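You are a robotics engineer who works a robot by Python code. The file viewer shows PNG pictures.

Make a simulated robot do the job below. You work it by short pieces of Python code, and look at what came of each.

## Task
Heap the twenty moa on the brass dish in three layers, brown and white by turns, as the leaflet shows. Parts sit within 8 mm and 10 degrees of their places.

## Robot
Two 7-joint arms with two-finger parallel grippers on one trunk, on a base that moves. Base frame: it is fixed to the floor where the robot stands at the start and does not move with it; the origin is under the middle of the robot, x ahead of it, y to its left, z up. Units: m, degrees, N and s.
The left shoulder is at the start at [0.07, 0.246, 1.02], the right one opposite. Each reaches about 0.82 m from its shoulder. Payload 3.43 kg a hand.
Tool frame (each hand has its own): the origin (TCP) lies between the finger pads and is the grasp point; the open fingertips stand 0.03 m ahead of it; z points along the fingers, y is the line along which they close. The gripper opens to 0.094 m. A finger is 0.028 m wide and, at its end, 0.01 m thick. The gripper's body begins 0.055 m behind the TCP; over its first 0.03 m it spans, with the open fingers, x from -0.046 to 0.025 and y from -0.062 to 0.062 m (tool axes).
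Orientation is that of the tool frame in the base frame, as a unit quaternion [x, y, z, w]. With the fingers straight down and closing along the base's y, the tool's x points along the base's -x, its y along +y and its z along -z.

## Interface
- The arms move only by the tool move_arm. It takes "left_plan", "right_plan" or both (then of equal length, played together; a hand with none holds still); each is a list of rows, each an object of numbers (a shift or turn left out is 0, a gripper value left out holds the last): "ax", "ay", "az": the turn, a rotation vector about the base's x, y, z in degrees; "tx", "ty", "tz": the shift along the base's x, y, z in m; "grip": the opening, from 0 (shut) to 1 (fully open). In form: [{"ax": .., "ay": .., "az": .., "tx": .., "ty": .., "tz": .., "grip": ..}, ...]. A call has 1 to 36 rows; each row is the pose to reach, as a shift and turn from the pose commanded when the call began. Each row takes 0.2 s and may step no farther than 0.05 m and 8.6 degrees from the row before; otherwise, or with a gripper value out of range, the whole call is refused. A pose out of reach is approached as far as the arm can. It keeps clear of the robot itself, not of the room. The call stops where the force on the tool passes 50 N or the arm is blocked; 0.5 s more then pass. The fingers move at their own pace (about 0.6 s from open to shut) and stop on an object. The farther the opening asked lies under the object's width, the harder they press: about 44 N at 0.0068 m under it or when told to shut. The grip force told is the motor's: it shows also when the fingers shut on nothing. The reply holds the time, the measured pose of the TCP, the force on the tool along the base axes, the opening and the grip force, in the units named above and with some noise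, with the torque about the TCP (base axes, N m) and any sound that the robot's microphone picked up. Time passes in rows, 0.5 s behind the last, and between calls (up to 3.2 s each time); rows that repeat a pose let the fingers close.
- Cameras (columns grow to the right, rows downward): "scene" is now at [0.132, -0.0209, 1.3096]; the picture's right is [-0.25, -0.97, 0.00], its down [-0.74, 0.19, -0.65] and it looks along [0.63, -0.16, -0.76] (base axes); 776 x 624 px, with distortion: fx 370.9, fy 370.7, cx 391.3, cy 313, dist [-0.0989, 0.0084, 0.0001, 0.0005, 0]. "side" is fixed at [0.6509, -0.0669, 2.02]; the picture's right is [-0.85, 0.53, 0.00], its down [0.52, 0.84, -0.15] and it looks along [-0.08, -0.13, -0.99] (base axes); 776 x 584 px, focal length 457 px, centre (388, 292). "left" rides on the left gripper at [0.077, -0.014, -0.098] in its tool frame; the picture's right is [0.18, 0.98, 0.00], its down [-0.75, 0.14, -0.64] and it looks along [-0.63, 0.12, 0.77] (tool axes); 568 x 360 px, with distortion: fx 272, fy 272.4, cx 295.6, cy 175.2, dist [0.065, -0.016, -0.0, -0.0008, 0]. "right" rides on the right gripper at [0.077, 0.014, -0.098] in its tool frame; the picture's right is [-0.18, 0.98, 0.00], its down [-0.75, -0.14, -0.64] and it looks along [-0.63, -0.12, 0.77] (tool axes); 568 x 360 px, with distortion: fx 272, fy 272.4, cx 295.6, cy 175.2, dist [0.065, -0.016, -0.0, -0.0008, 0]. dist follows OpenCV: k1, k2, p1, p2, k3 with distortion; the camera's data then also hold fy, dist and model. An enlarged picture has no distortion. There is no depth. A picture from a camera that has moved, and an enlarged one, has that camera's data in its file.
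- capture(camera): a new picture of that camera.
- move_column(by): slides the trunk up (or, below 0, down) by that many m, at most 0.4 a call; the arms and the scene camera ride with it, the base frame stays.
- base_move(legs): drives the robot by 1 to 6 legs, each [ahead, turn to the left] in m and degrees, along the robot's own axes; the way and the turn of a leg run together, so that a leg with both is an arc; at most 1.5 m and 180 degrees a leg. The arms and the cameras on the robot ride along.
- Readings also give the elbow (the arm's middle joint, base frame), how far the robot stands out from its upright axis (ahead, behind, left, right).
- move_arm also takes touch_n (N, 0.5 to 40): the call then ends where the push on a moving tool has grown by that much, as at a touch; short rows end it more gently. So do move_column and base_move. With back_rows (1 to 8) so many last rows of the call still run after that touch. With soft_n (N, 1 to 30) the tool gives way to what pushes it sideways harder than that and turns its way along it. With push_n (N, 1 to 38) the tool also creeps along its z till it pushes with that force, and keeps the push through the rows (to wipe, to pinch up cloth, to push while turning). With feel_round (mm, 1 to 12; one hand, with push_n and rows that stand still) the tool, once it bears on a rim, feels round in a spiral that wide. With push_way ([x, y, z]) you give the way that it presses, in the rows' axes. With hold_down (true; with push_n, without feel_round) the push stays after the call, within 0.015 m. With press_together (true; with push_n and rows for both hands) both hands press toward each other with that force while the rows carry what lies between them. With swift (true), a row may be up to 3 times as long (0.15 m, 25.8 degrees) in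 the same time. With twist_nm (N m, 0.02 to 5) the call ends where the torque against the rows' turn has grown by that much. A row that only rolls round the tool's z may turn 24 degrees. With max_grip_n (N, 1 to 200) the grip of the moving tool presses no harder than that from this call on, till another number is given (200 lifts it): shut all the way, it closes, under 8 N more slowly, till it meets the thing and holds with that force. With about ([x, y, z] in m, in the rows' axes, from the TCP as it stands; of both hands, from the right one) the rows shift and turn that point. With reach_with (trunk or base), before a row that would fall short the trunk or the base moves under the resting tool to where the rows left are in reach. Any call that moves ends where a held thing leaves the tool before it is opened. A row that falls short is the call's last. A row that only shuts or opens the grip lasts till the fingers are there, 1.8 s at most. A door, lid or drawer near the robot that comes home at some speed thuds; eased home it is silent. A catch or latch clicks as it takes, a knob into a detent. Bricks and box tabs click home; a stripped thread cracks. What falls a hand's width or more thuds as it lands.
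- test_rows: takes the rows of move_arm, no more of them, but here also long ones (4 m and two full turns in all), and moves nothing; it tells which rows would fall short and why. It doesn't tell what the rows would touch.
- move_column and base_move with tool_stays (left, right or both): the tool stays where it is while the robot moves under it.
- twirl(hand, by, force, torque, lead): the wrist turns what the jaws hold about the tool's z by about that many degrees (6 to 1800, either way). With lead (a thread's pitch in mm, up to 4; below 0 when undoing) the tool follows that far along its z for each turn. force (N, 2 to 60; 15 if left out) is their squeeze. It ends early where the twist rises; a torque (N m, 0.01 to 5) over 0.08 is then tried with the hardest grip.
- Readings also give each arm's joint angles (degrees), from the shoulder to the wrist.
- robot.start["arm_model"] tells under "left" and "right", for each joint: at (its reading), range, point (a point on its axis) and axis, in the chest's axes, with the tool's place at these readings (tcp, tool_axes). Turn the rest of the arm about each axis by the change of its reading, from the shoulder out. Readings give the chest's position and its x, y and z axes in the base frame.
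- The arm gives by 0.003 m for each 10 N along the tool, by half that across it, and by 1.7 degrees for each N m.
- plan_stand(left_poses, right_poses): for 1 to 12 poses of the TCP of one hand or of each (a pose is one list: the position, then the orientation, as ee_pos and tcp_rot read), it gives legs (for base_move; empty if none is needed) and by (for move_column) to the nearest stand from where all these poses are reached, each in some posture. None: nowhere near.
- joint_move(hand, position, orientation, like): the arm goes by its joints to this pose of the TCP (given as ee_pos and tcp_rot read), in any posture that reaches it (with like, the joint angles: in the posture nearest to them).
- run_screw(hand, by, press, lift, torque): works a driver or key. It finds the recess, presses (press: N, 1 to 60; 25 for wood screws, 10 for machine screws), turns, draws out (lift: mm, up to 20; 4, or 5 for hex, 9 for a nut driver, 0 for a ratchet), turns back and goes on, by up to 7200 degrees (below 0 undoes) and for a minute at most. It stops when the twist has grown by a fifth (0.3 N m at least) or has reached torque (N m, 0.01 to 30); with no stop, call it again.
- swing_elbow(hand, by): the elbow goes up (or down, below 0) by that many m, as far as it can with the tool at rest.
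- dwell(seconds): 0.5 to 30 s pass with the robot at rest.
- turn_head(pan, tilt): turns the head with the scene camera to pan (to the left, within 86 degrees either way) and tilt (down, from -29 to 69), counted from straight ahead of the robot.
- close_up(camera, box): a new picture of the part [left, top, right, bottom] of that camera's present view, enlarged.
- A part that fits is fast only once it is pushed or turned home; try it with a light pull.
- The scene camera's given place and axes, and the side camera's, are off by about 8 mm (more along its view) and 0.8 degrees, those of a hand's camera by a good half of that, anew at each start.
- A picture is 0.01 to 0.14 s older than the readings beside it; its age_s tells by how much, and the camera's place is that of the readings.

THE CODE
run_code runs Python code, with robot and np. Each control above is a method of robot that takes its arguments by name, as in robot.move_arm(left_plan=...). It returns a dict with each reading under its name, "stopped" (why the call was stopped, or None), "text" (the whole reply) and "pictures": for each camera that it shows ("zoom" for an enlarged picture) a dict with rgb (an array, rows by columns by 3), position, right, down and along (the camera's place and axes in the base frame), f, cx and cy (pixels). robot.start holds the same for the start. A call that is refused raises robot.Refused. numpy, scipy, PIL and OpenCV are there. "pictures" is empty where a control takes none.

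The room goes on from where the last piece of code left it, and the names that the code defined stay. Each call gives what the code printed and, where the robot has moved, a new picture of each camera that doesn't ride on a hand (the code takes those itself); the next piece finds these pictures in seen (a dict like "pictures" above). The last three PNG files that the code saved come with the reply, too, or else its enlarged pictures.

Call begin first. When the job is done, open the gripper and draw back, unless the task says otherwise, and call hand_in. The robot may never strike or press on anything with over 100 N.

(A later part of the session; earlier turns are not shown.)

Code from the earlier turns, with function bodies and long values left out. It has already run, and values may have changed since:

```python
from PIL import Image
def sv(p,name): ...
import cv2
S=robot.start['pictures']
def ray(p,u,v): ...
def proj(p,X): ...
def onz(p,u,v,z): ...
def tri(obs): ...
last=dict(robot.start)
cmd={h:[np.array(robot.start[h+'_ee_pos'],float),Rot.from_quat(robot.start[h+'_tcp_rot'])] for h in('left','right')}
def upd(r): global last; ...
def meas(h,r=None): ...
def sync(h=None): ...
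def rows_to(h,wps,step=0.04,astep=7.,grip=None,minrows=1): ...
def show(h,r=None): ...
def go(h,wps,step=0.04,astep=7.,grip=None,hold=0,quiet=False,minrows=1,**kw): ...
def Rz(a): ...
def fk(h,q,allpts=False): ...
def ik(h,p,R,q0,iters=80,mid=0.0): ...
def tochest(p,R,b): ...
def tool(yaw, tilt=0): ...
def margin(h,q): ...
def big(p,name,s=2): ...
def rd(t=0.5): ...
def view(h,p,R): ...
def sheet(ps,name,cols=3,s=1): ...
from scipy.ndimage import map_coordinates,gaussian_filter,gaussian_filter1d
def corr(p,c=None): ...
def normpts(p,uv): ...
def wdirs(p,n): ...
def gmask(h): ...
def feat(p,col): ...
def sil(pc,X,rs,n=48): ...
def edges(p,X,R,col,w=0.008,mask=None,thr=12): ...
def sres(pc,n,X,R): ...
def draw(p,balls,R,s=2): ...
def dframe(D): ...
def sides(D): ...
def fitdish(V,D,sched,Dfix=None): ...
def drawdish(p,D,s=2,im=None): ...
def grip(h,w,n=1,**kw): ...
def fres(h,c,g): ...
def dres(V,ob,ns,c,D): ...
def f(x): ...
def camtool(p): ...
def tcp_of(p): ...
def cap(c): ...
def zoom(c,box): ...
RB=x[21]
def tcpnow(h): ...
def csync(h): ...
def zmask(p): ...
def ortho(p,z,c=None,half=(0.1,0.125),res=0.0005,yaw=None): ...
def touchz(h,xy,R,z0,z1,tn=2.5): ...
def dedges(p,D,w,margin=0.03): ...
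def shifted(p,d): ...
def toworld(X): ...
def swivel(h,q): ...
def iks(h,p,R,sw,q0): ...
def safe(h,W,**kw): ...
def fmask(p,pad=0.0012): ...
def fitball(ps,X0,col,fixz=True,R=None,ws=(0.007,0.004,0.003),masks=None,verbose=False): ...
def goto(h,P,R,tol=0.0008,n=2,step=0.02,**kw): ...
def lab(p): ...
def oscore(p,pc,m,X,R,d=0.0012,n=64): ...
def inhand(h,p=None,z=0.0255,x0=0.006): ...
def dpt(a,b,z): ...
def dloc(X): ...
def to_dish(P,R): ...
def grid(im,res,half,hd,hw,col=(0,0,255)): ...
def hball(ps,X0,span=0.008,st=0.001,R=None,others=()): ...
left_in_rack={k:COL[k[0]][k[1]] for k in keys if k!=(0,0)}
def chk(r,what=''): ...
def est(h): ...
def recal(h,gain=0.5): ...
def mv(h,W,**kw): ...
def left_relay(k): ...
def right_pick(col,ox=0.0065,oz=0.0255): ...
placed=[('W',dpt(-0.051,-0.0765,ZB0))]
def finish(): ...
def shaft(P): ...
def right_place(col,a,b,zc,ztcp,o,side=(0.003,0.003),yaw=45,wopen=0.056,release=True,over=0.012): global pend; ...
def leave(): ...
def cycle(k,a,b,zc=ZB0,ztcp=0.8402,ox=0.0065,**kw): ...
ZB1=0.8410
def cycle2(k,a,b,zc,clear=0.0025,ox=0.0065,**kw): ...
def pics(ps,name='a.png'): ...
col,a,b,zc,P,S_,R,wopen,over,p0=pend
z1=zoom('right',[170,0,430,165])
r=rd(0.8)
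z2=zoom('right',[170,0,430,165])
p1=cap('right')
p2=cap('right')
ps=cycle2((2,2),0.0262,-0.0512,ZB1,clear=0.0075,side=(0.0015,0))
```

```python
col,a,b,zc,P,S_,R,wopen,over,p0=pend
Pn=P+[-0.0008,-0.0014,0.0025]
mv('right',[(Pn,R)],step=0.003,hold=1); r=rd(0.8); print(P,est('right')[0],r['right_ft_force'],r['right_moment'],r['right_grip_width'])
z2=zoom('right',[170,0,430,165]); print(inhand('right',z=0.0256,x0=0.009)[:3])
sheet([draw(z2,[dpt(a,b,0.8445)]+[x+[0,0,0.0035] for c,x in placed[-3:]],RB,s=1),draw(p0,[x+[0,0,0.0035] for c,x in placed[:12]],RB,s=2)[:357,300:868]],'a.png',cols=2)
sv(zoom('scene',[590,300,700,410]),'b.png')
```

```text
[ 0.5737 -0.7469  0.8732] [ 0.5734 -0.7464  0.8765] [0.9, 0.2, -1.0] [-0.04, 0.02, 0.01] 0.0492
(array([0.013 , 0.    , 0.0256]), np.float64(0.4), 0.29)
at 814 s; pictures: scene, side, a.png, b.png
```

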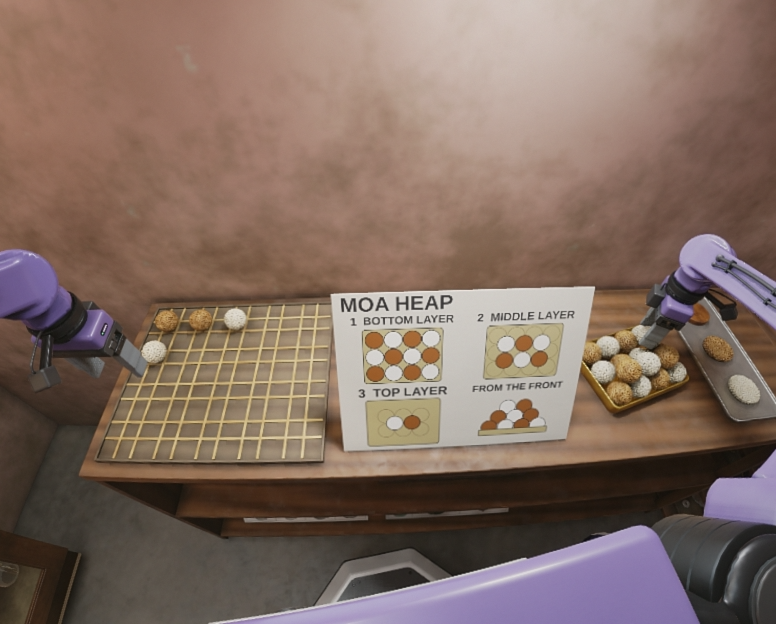

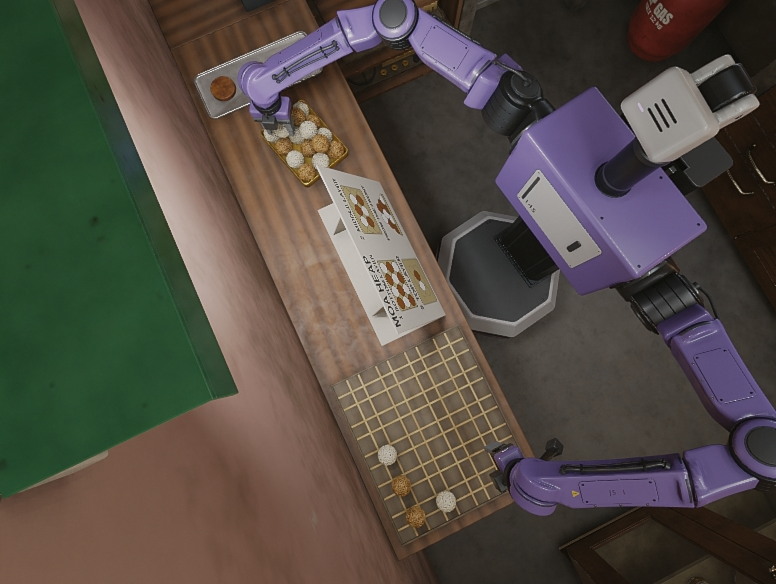

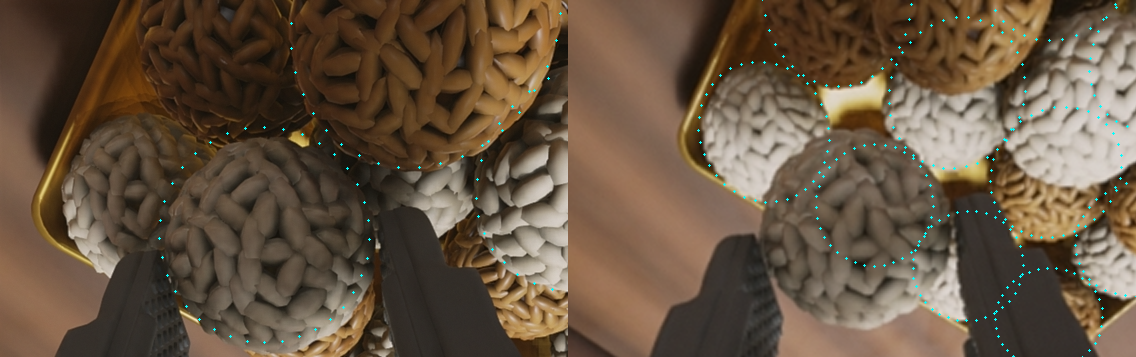

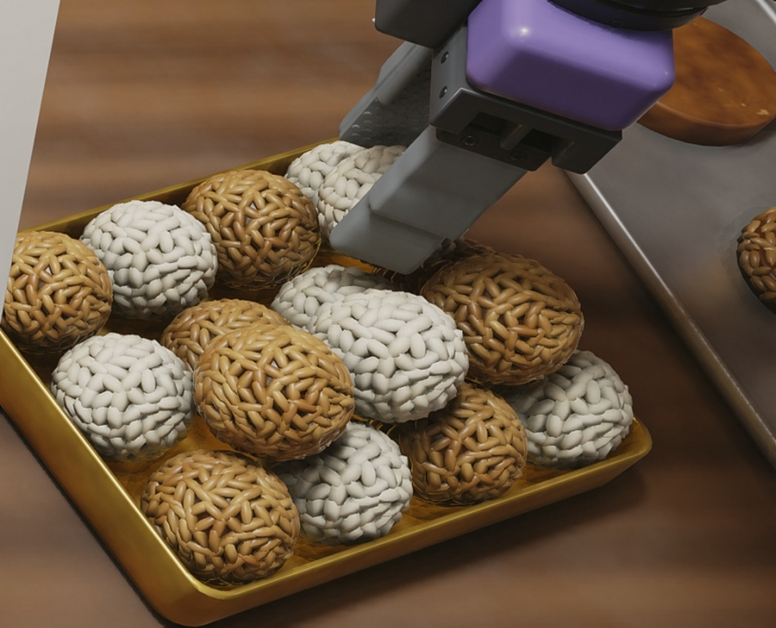

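```python
chk(grip('right',wopen)); p1=cap('right')
mv('right',[(Pn+[0,0,0.02],R)],step=0.01); mv('right',[(P+[0,0,0.075],R)],step=0.03,grip=0.068/0.094,hold=1); p2=cap('right')
placed.append((col,dpt(a,b,zc))); leave()
placed=[(c,x+[0,0,0.0035]) for c,x in placed]; ZB1=0.8445; ZB2=ZB1+0.0340
ps=[p0,p1,p2]
def finish():
    col,a,b,zc,P,S_,R,wopen,over,p0=pend
    mv('right',[(P+S_+[0,0,over],R)],step=0.012,hold=2); recal('right')
    mv('right',[(P+[0,0,0.006],R)],step=0.004,hold=1); F0=np.array(last['right_ft_force'])
    r=go('right',[(P,R)],step=0.001,hold=2,touch_n=2.2,quiet=True); touched=bool(r['stopped']); r=rd(0.5)
    e,p1=est('right'); F=np.array(last['right_ft_force'])-F0
    if touched: cmd['right']=[e,R]
    print('at place: touched',touched,'err',((e-P)*1000).round(1),'dF',F.round(1),'w',last['right_grip_width'])
    if np.linalg.norm(F)>4 or np.linalg.norm(e-P)>0.007: raise RuntimeError('pressing on something')
    chk(grip('right',wopen)); Q=cmd['right'][0]
    mv('right',[(Q+[0,0,0.02],R)],step=0.01); mv('right',[(P+[0,0,0.075],R)],step=0.03,grip=0.068/0.094,hold=1); p2=cap('right')
    placed.append((col,dpt(a,b,zc)))
    return [p0,p1,p2]
def cycle2(k,a,b,zc,clear=0.002,ox=0.005,oz=0.0225,**kw):
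    if last['chest position'][2]<1.145:
        dz=1.16-last['chest position'][2]; chk(upd(robot.move_column(by=float(dz)))); rd()
        for h in('left','right'): cmd[h][0]=est(h)[0]
    col=left_in_rack[k]; left_relay(k); o=right_pick(col,ox=ox,oz=oz)
    ps=right_place(col,a,b,zc,zc+clear+o[2],o,**kw); leave(); return ps
ps+=cycle2((3,3),0.0262,-0.0002,ZB1,side=(0.0015,0.0015))
pics(ps); print(last['chest position'])
sv(zoom('side',[250,90,360,195]),'b.png')
```

```text
left (3, 3) B w 0.049 pick err [0.3 2.6] relay at [0.5093 0.0009 0.8145] 44 0.54
right pick B w 0.0496 seen [-0.6 -0.8] 88 0.34 pose err [0.8 0.7 0.1]
in hand (array([0.005 , 0.    , 0.0226]), np.float64(0.47), 0.35) assumed [ 0.0058 -0.      0.0226]
at place: touched False err [-0.5  0.6 -0.2] dF [ 0.8 -0.2 -0.2] w 0.0496
[0.0894, -0.1287, 1.158]
at 862 s; pictures: scene, side, a.png, b.png
```

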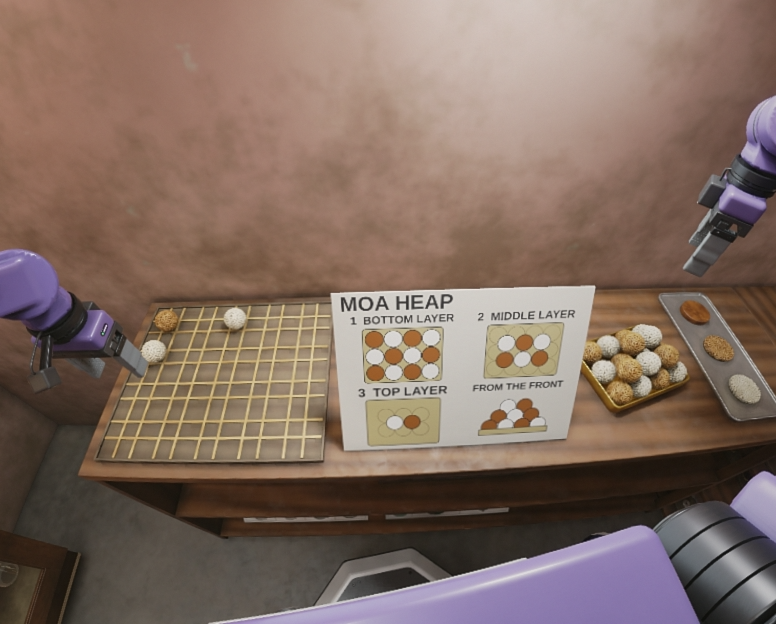

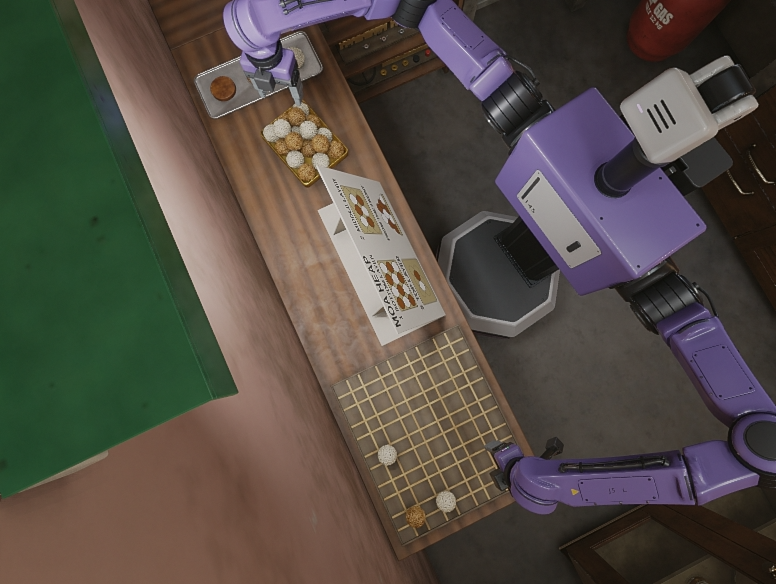

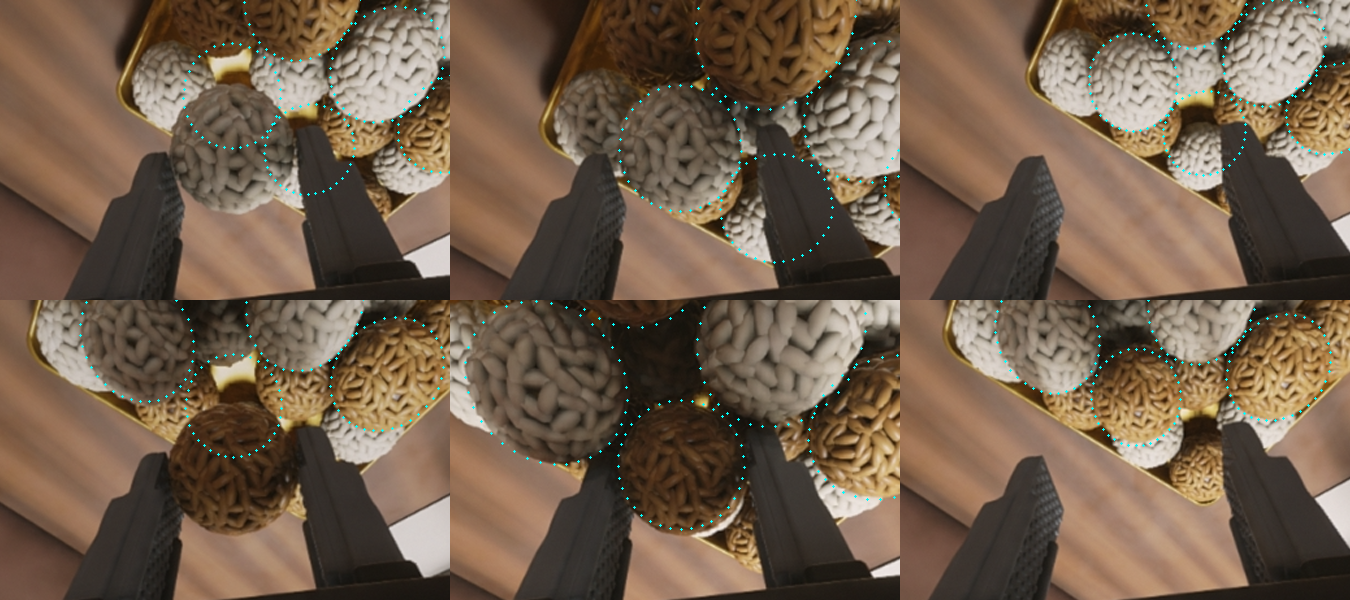

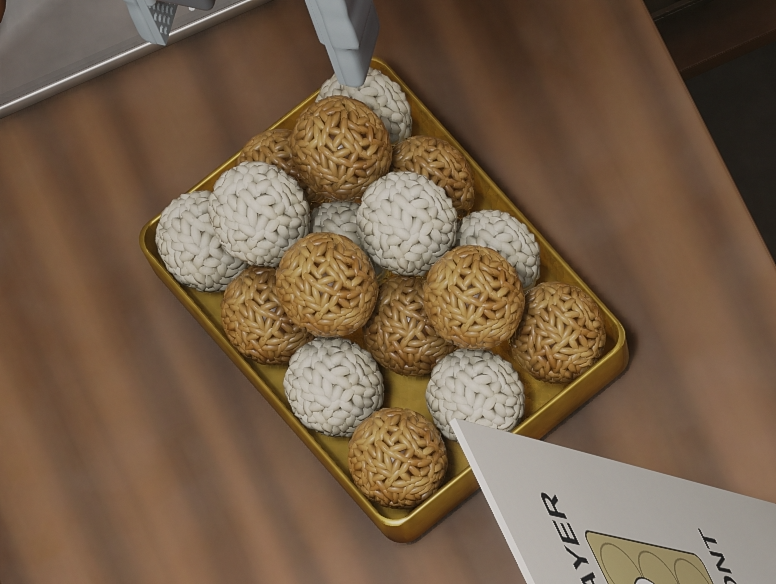

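```python
ps=cycle2((2,4),0.0262,0.0510,ZB1,side=(0.0015,0.0015))
pics(ps); print(last['chest position'])
sv(zoom('side',[250,90,360,195]),'b.png')
```

```text
left (2, 4) W w 0.0491 pick err [-1.   0.4] relay at [0.5063 0.0012 0.8145] 47 0.25
right pick W w 0.0491 seen [-1.6  1.6] 80 0.24 pose err [ 0.6 -0.7  1.3]
in hand (array([0.006 , 0.    , 0.0238]), np.float64(0.45), 0.24) assumed [0.0056 0.     0.0238]
at place: touched False err [ 0.5 -1.   0.9] dF [-0.1  0.4 -0.9] w 0.0491
[0.0885, -0.1284, 1.1589]
at 907 s; pictures: scene, side, a.png, b.png
```

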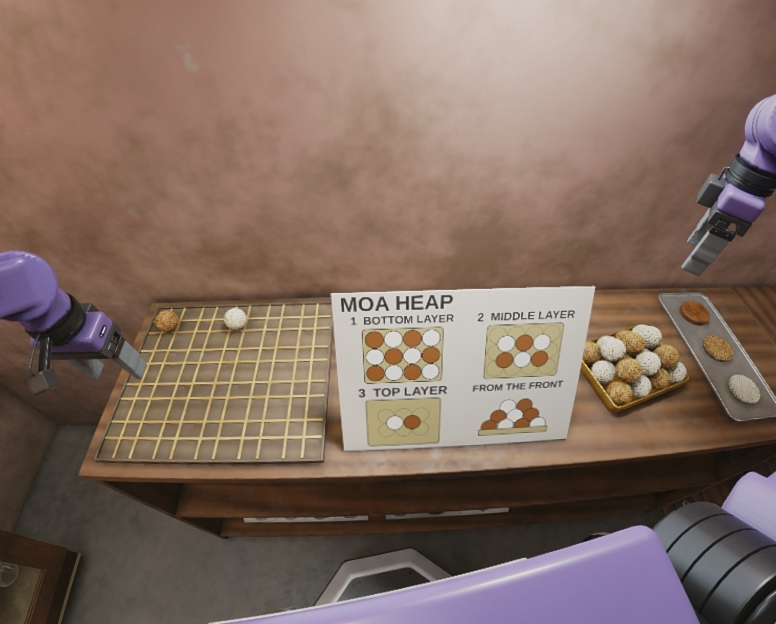

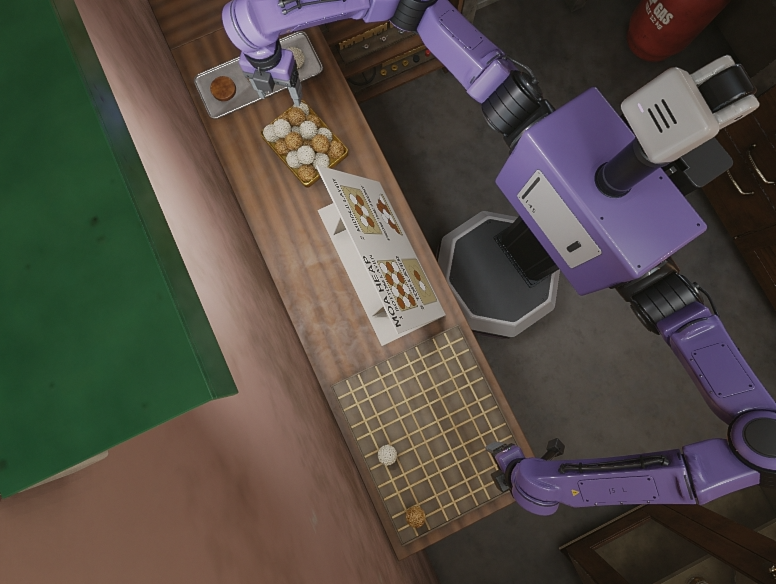

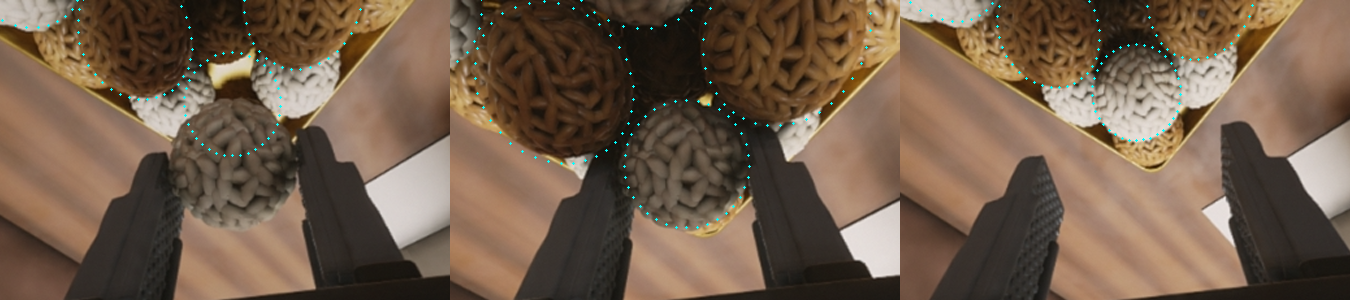

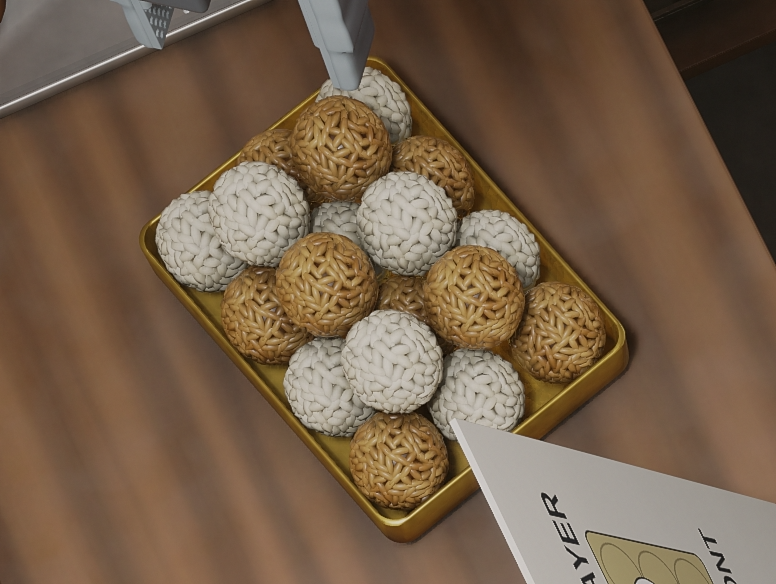

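```python
ps=cycle2((3,4),0.0008,-0.0258,ZB2,side=(0,0))
pics(ps); print(last['chest position'])
```

```text
left (3, 4) B w 0.0492 pick err [-1.2  3.4] relay at [ 0.5086 -0.0004  0.8145] 44 0.21
right pick B w 0.0489 seen [-1.6 -1. ] 88 0.56 pose err [0.6 1.  0.3]
in hand (array([0.0052, 0.    , 0.0228]), np.float64(0.48), 0.31) assumed [ 0.0056 -0.      0.0228]
at place: touched False err [0.5 0.2 0.5] dF [-0.2 -1.1 -1.3] w 0.0489
[0.0889, -0.1274, 1.1571]
at 951 s; pictures: scene, side, a.png
```

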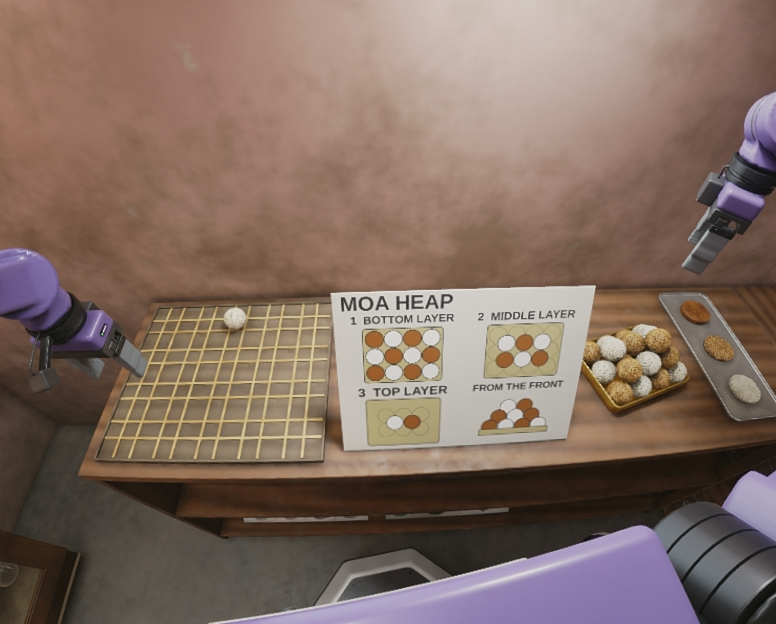

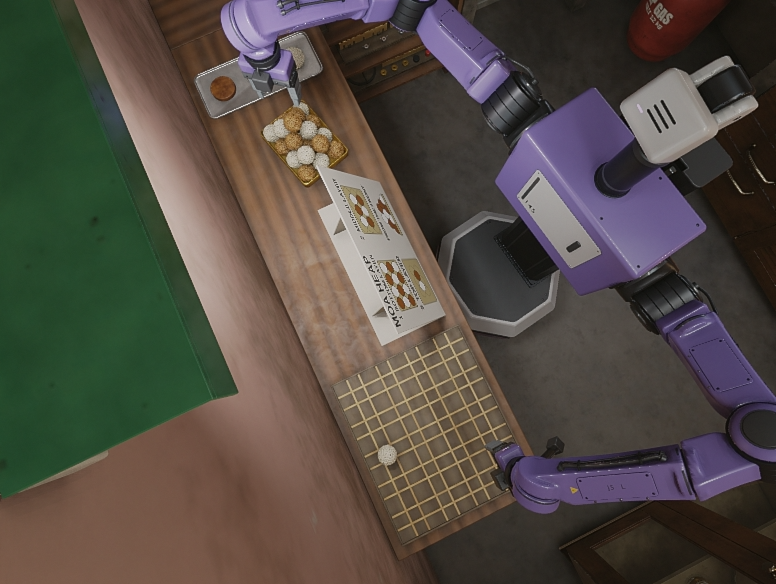

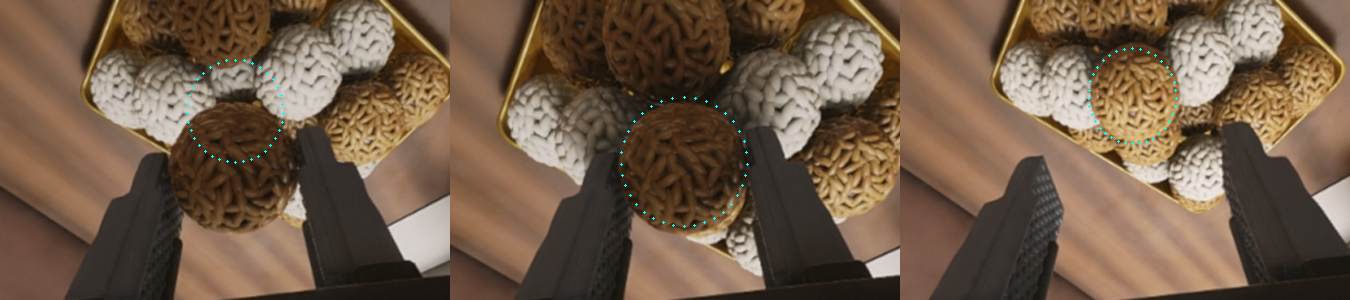

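```python
ps=cycle2((3,2),0.0008,0.0256,ZB2,side=(0,0.0015))
pics(ps); print(last['chest position'],left_in_rack)
rd(3)
sv(zoom('side',[250,90,360,195]),'b.png')
```

```text
left (3, 2) W w 0.049 pick err [-0.3  1.2] relay at [0.5092 0.0011 0.8145] 46 0.25
right pick W w 0.0488 seen [-1.5  0.1] 79 0.34 pose err [-0.4 -0.7 -0.2]
in hand (array([0.0042, 0.    , 0.0223]), np.float64(0.46), 0.32) assumed [0.0046 0.     0.0223]
at place: touched False err [-0.7 -0.8 -0.2] dF [0.  0.1 0.2] w 0.0488
[0.0881, -0.1285, 1.1584] {}
at 997 s; pictures: scene, side, a.png, b.png
```

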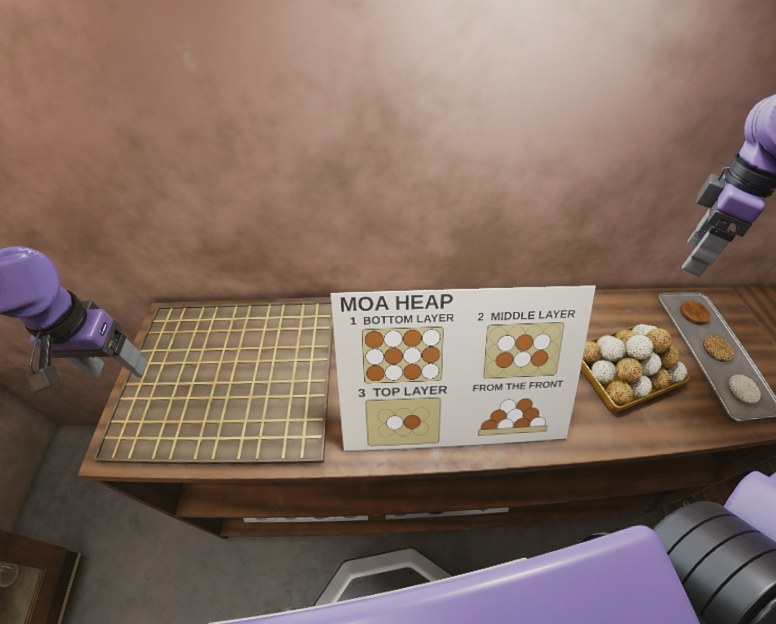

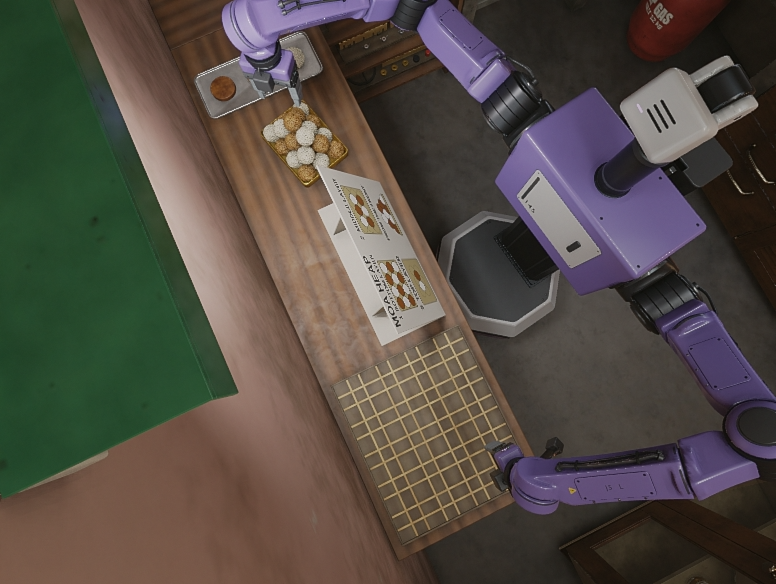

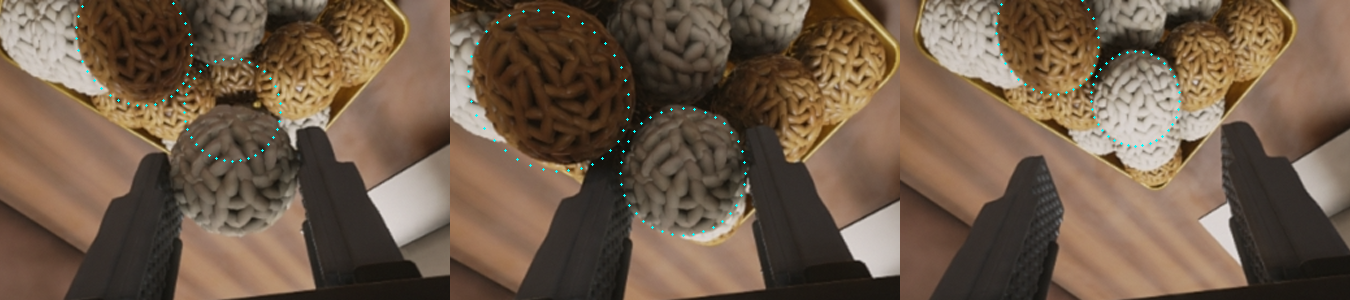

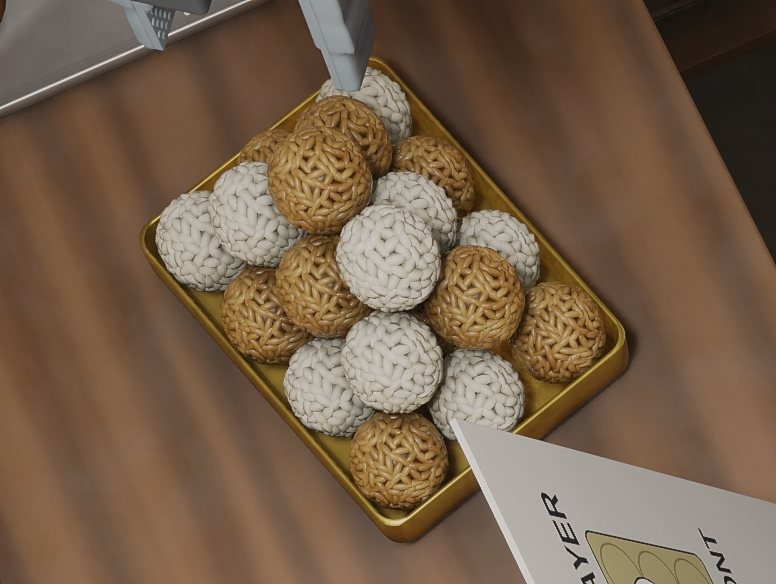

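```python
ideal=[dpt(a*0.051,b*0.051,0.8112) for a in(-1,0,1) for b in(-1.5,-.5,.5,1.5)]+[dpt(a*0.051,b*0.051,0.8445) for a in(-.5,.5) for b in(-1,0,1)]+[dpt(0,b*0.051,0.8778) for b in(-.5,.5)]
def drawvis(p,s=1.5):
    im=cv2.resize(p['rgb'],None,fx=s,fy=s,interpolation=cv2.INTER_CUBIC); pc=corr(p); o=pc['position']
    for i,X in enumerate(ideal):
        uv=sil(pc,X,RB,40)[:,0]; d=wdirs(pc,normpts(pc,uv)); vis=np.ones(len(uv),bool)
        for j,Y in enumerate(ideal):
            if j!=i and np.linalg.norm(Y-o)<np.linalg.norm(X-o): vis&=np.linalg.norm(np.cross(d,Y-o),axis=1)>RB
        for u in (uv[vis]+.5)*s-.5: cv2.circle(im,tuple(int(round(a)) for a in u),1,(0,255,255),-1)
    return im
mv('right',[([0.56,-0.715,1.08],tool(9,-22))],grip=1,hold=2); rd(); t1=zoom('right',[170,0,430,165])
mv('right',[([0.42,-0.73,1.08],tool(9,0)),([0.38,-0.735,0.98],tool(9,20))],hold=2); rd(); t2=zoom('right',[170,20,430,185])
def rot180(im): return im[::-1,::-1].copy()
sheet([rot180(drawvis(t1)),rot180(drawvis(t2))],'a.png',cols=2)
mv('right',[([0.38,-0.73,1.10],tool(9,0))])
mv('left',[([0.47,0.25,1.10],tool(-6,0))],grip=1)
r=rd(10); show('left'); show('right')
sv(zoom('scene',[460,280,720,450]),'b.png')
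e=cap('side'); d=np.abs(gaussian_filter(e['rgb'].astype(float),(1,1,0))-gaussian_filter(S['side']['rgb'].astype(float),(1,1,0))).max(2)
Image.fromarray(np.clip(d*4,0,255).astype(np.uint8)).save('c.png')
```

```text
left pos [0.4704, 0.2486, 1.0981] rot [0.053, 0.999, 0.003, -0.001] F [0.6, 0.1, 0.1] w 0.0938 gf 0.1 elb [0.1773, 0.4046, 1.228] q [170.7, 76.8, 26.5, 119.0, -28.6, -121.7, 68.1] stop None
right pos [0.3807, -0.7309, 1.098] rot [-0.078, 0.997, 0.001, 0.002] F [0.3, 0.7, -0.4] w 0.0937 gf 0.1 elb [0.0836, -0.6516, 1.1519] q [99.3, 114.5, 105.6, 102.7, -25.4, -151.2, 44.1] stop None
at 1016 s; pictures: scene, side, a.png, b.png, c.png
```

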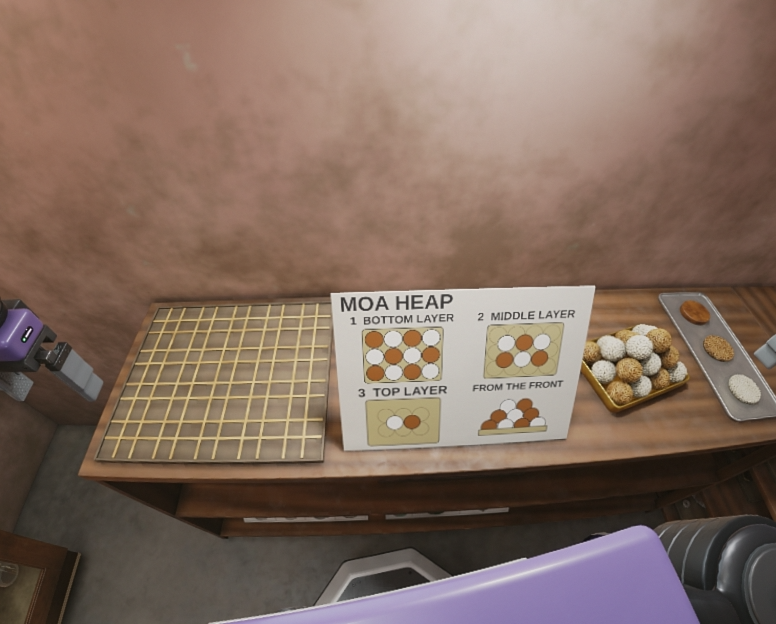

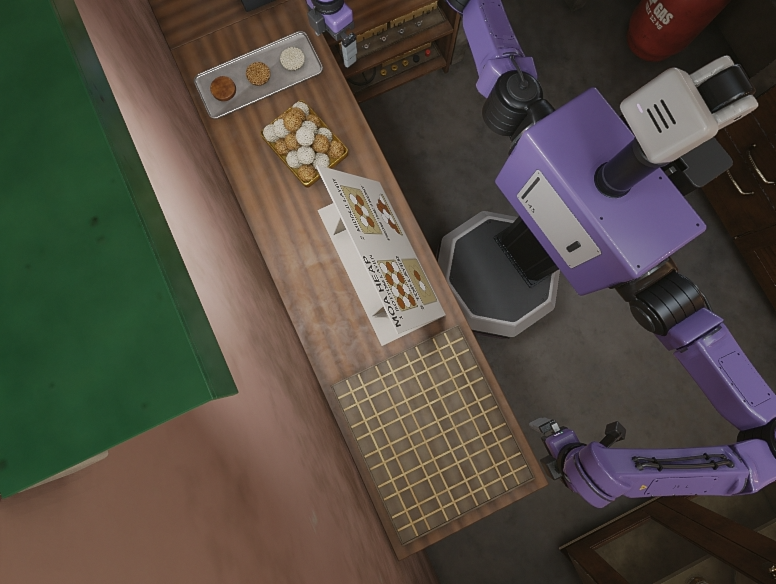

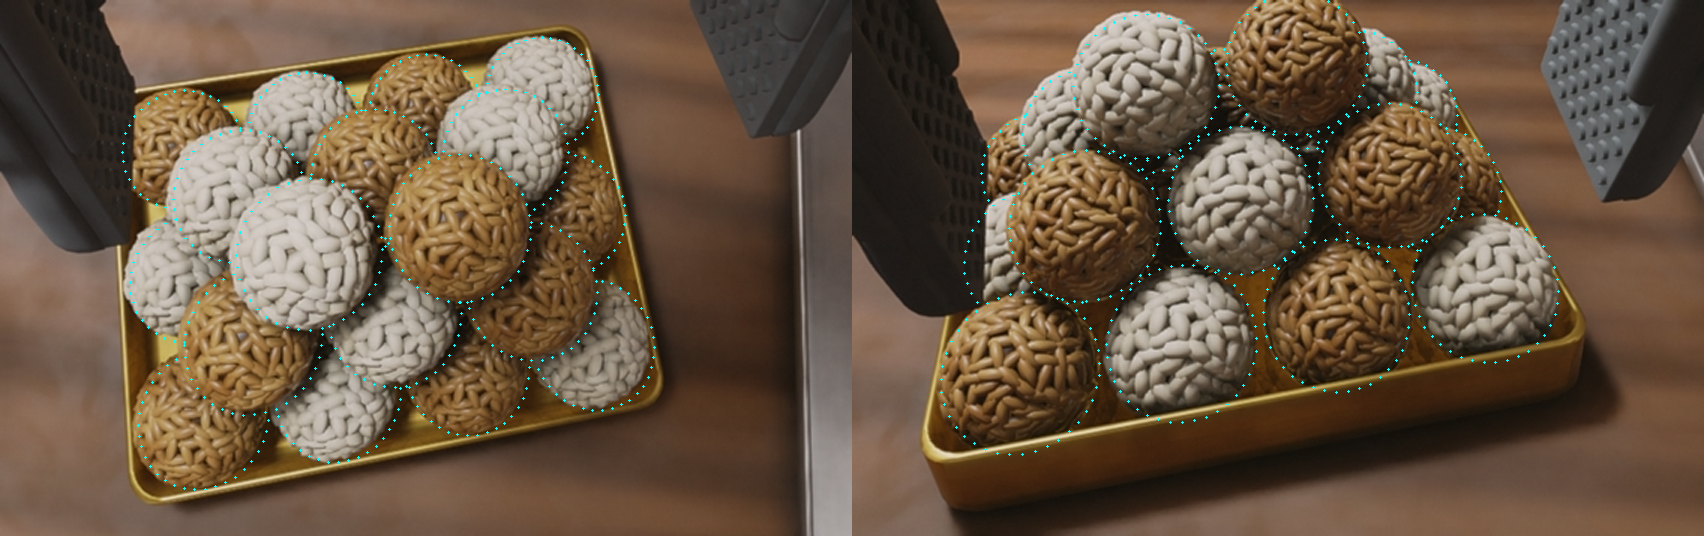

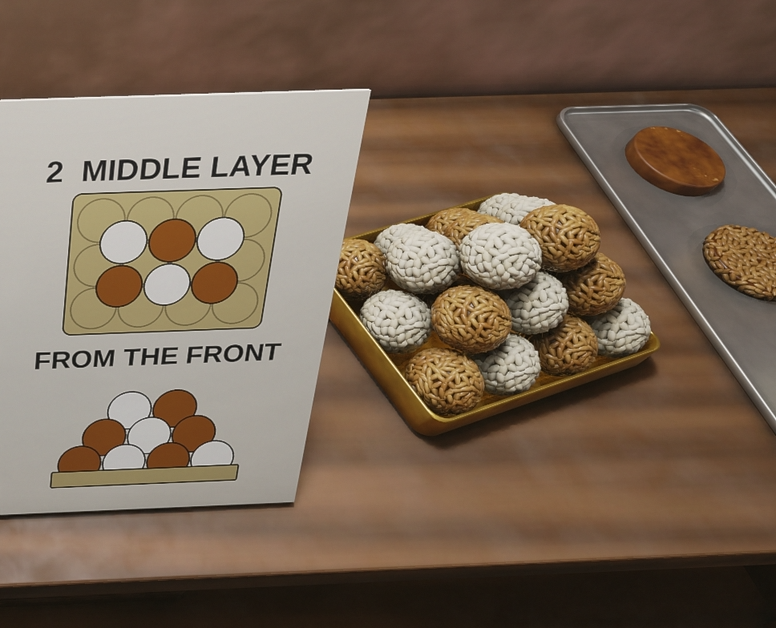

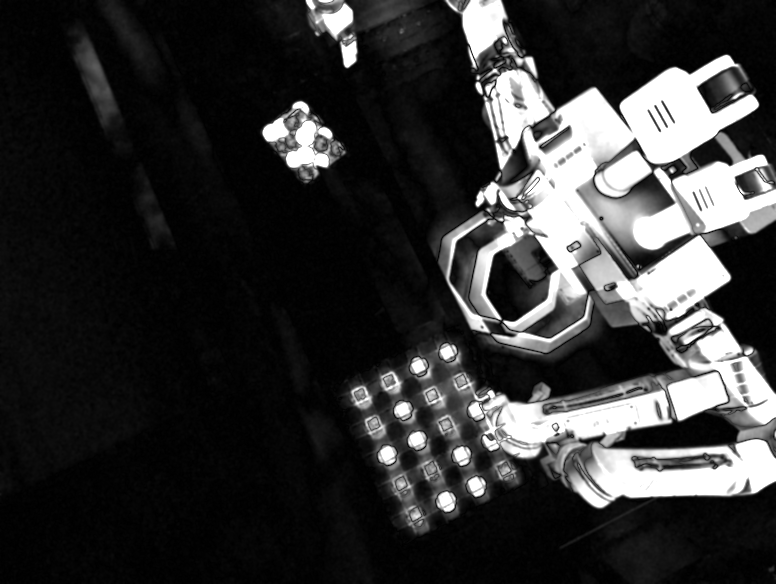

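Request:
hand_in()

```text
Handed in.
```

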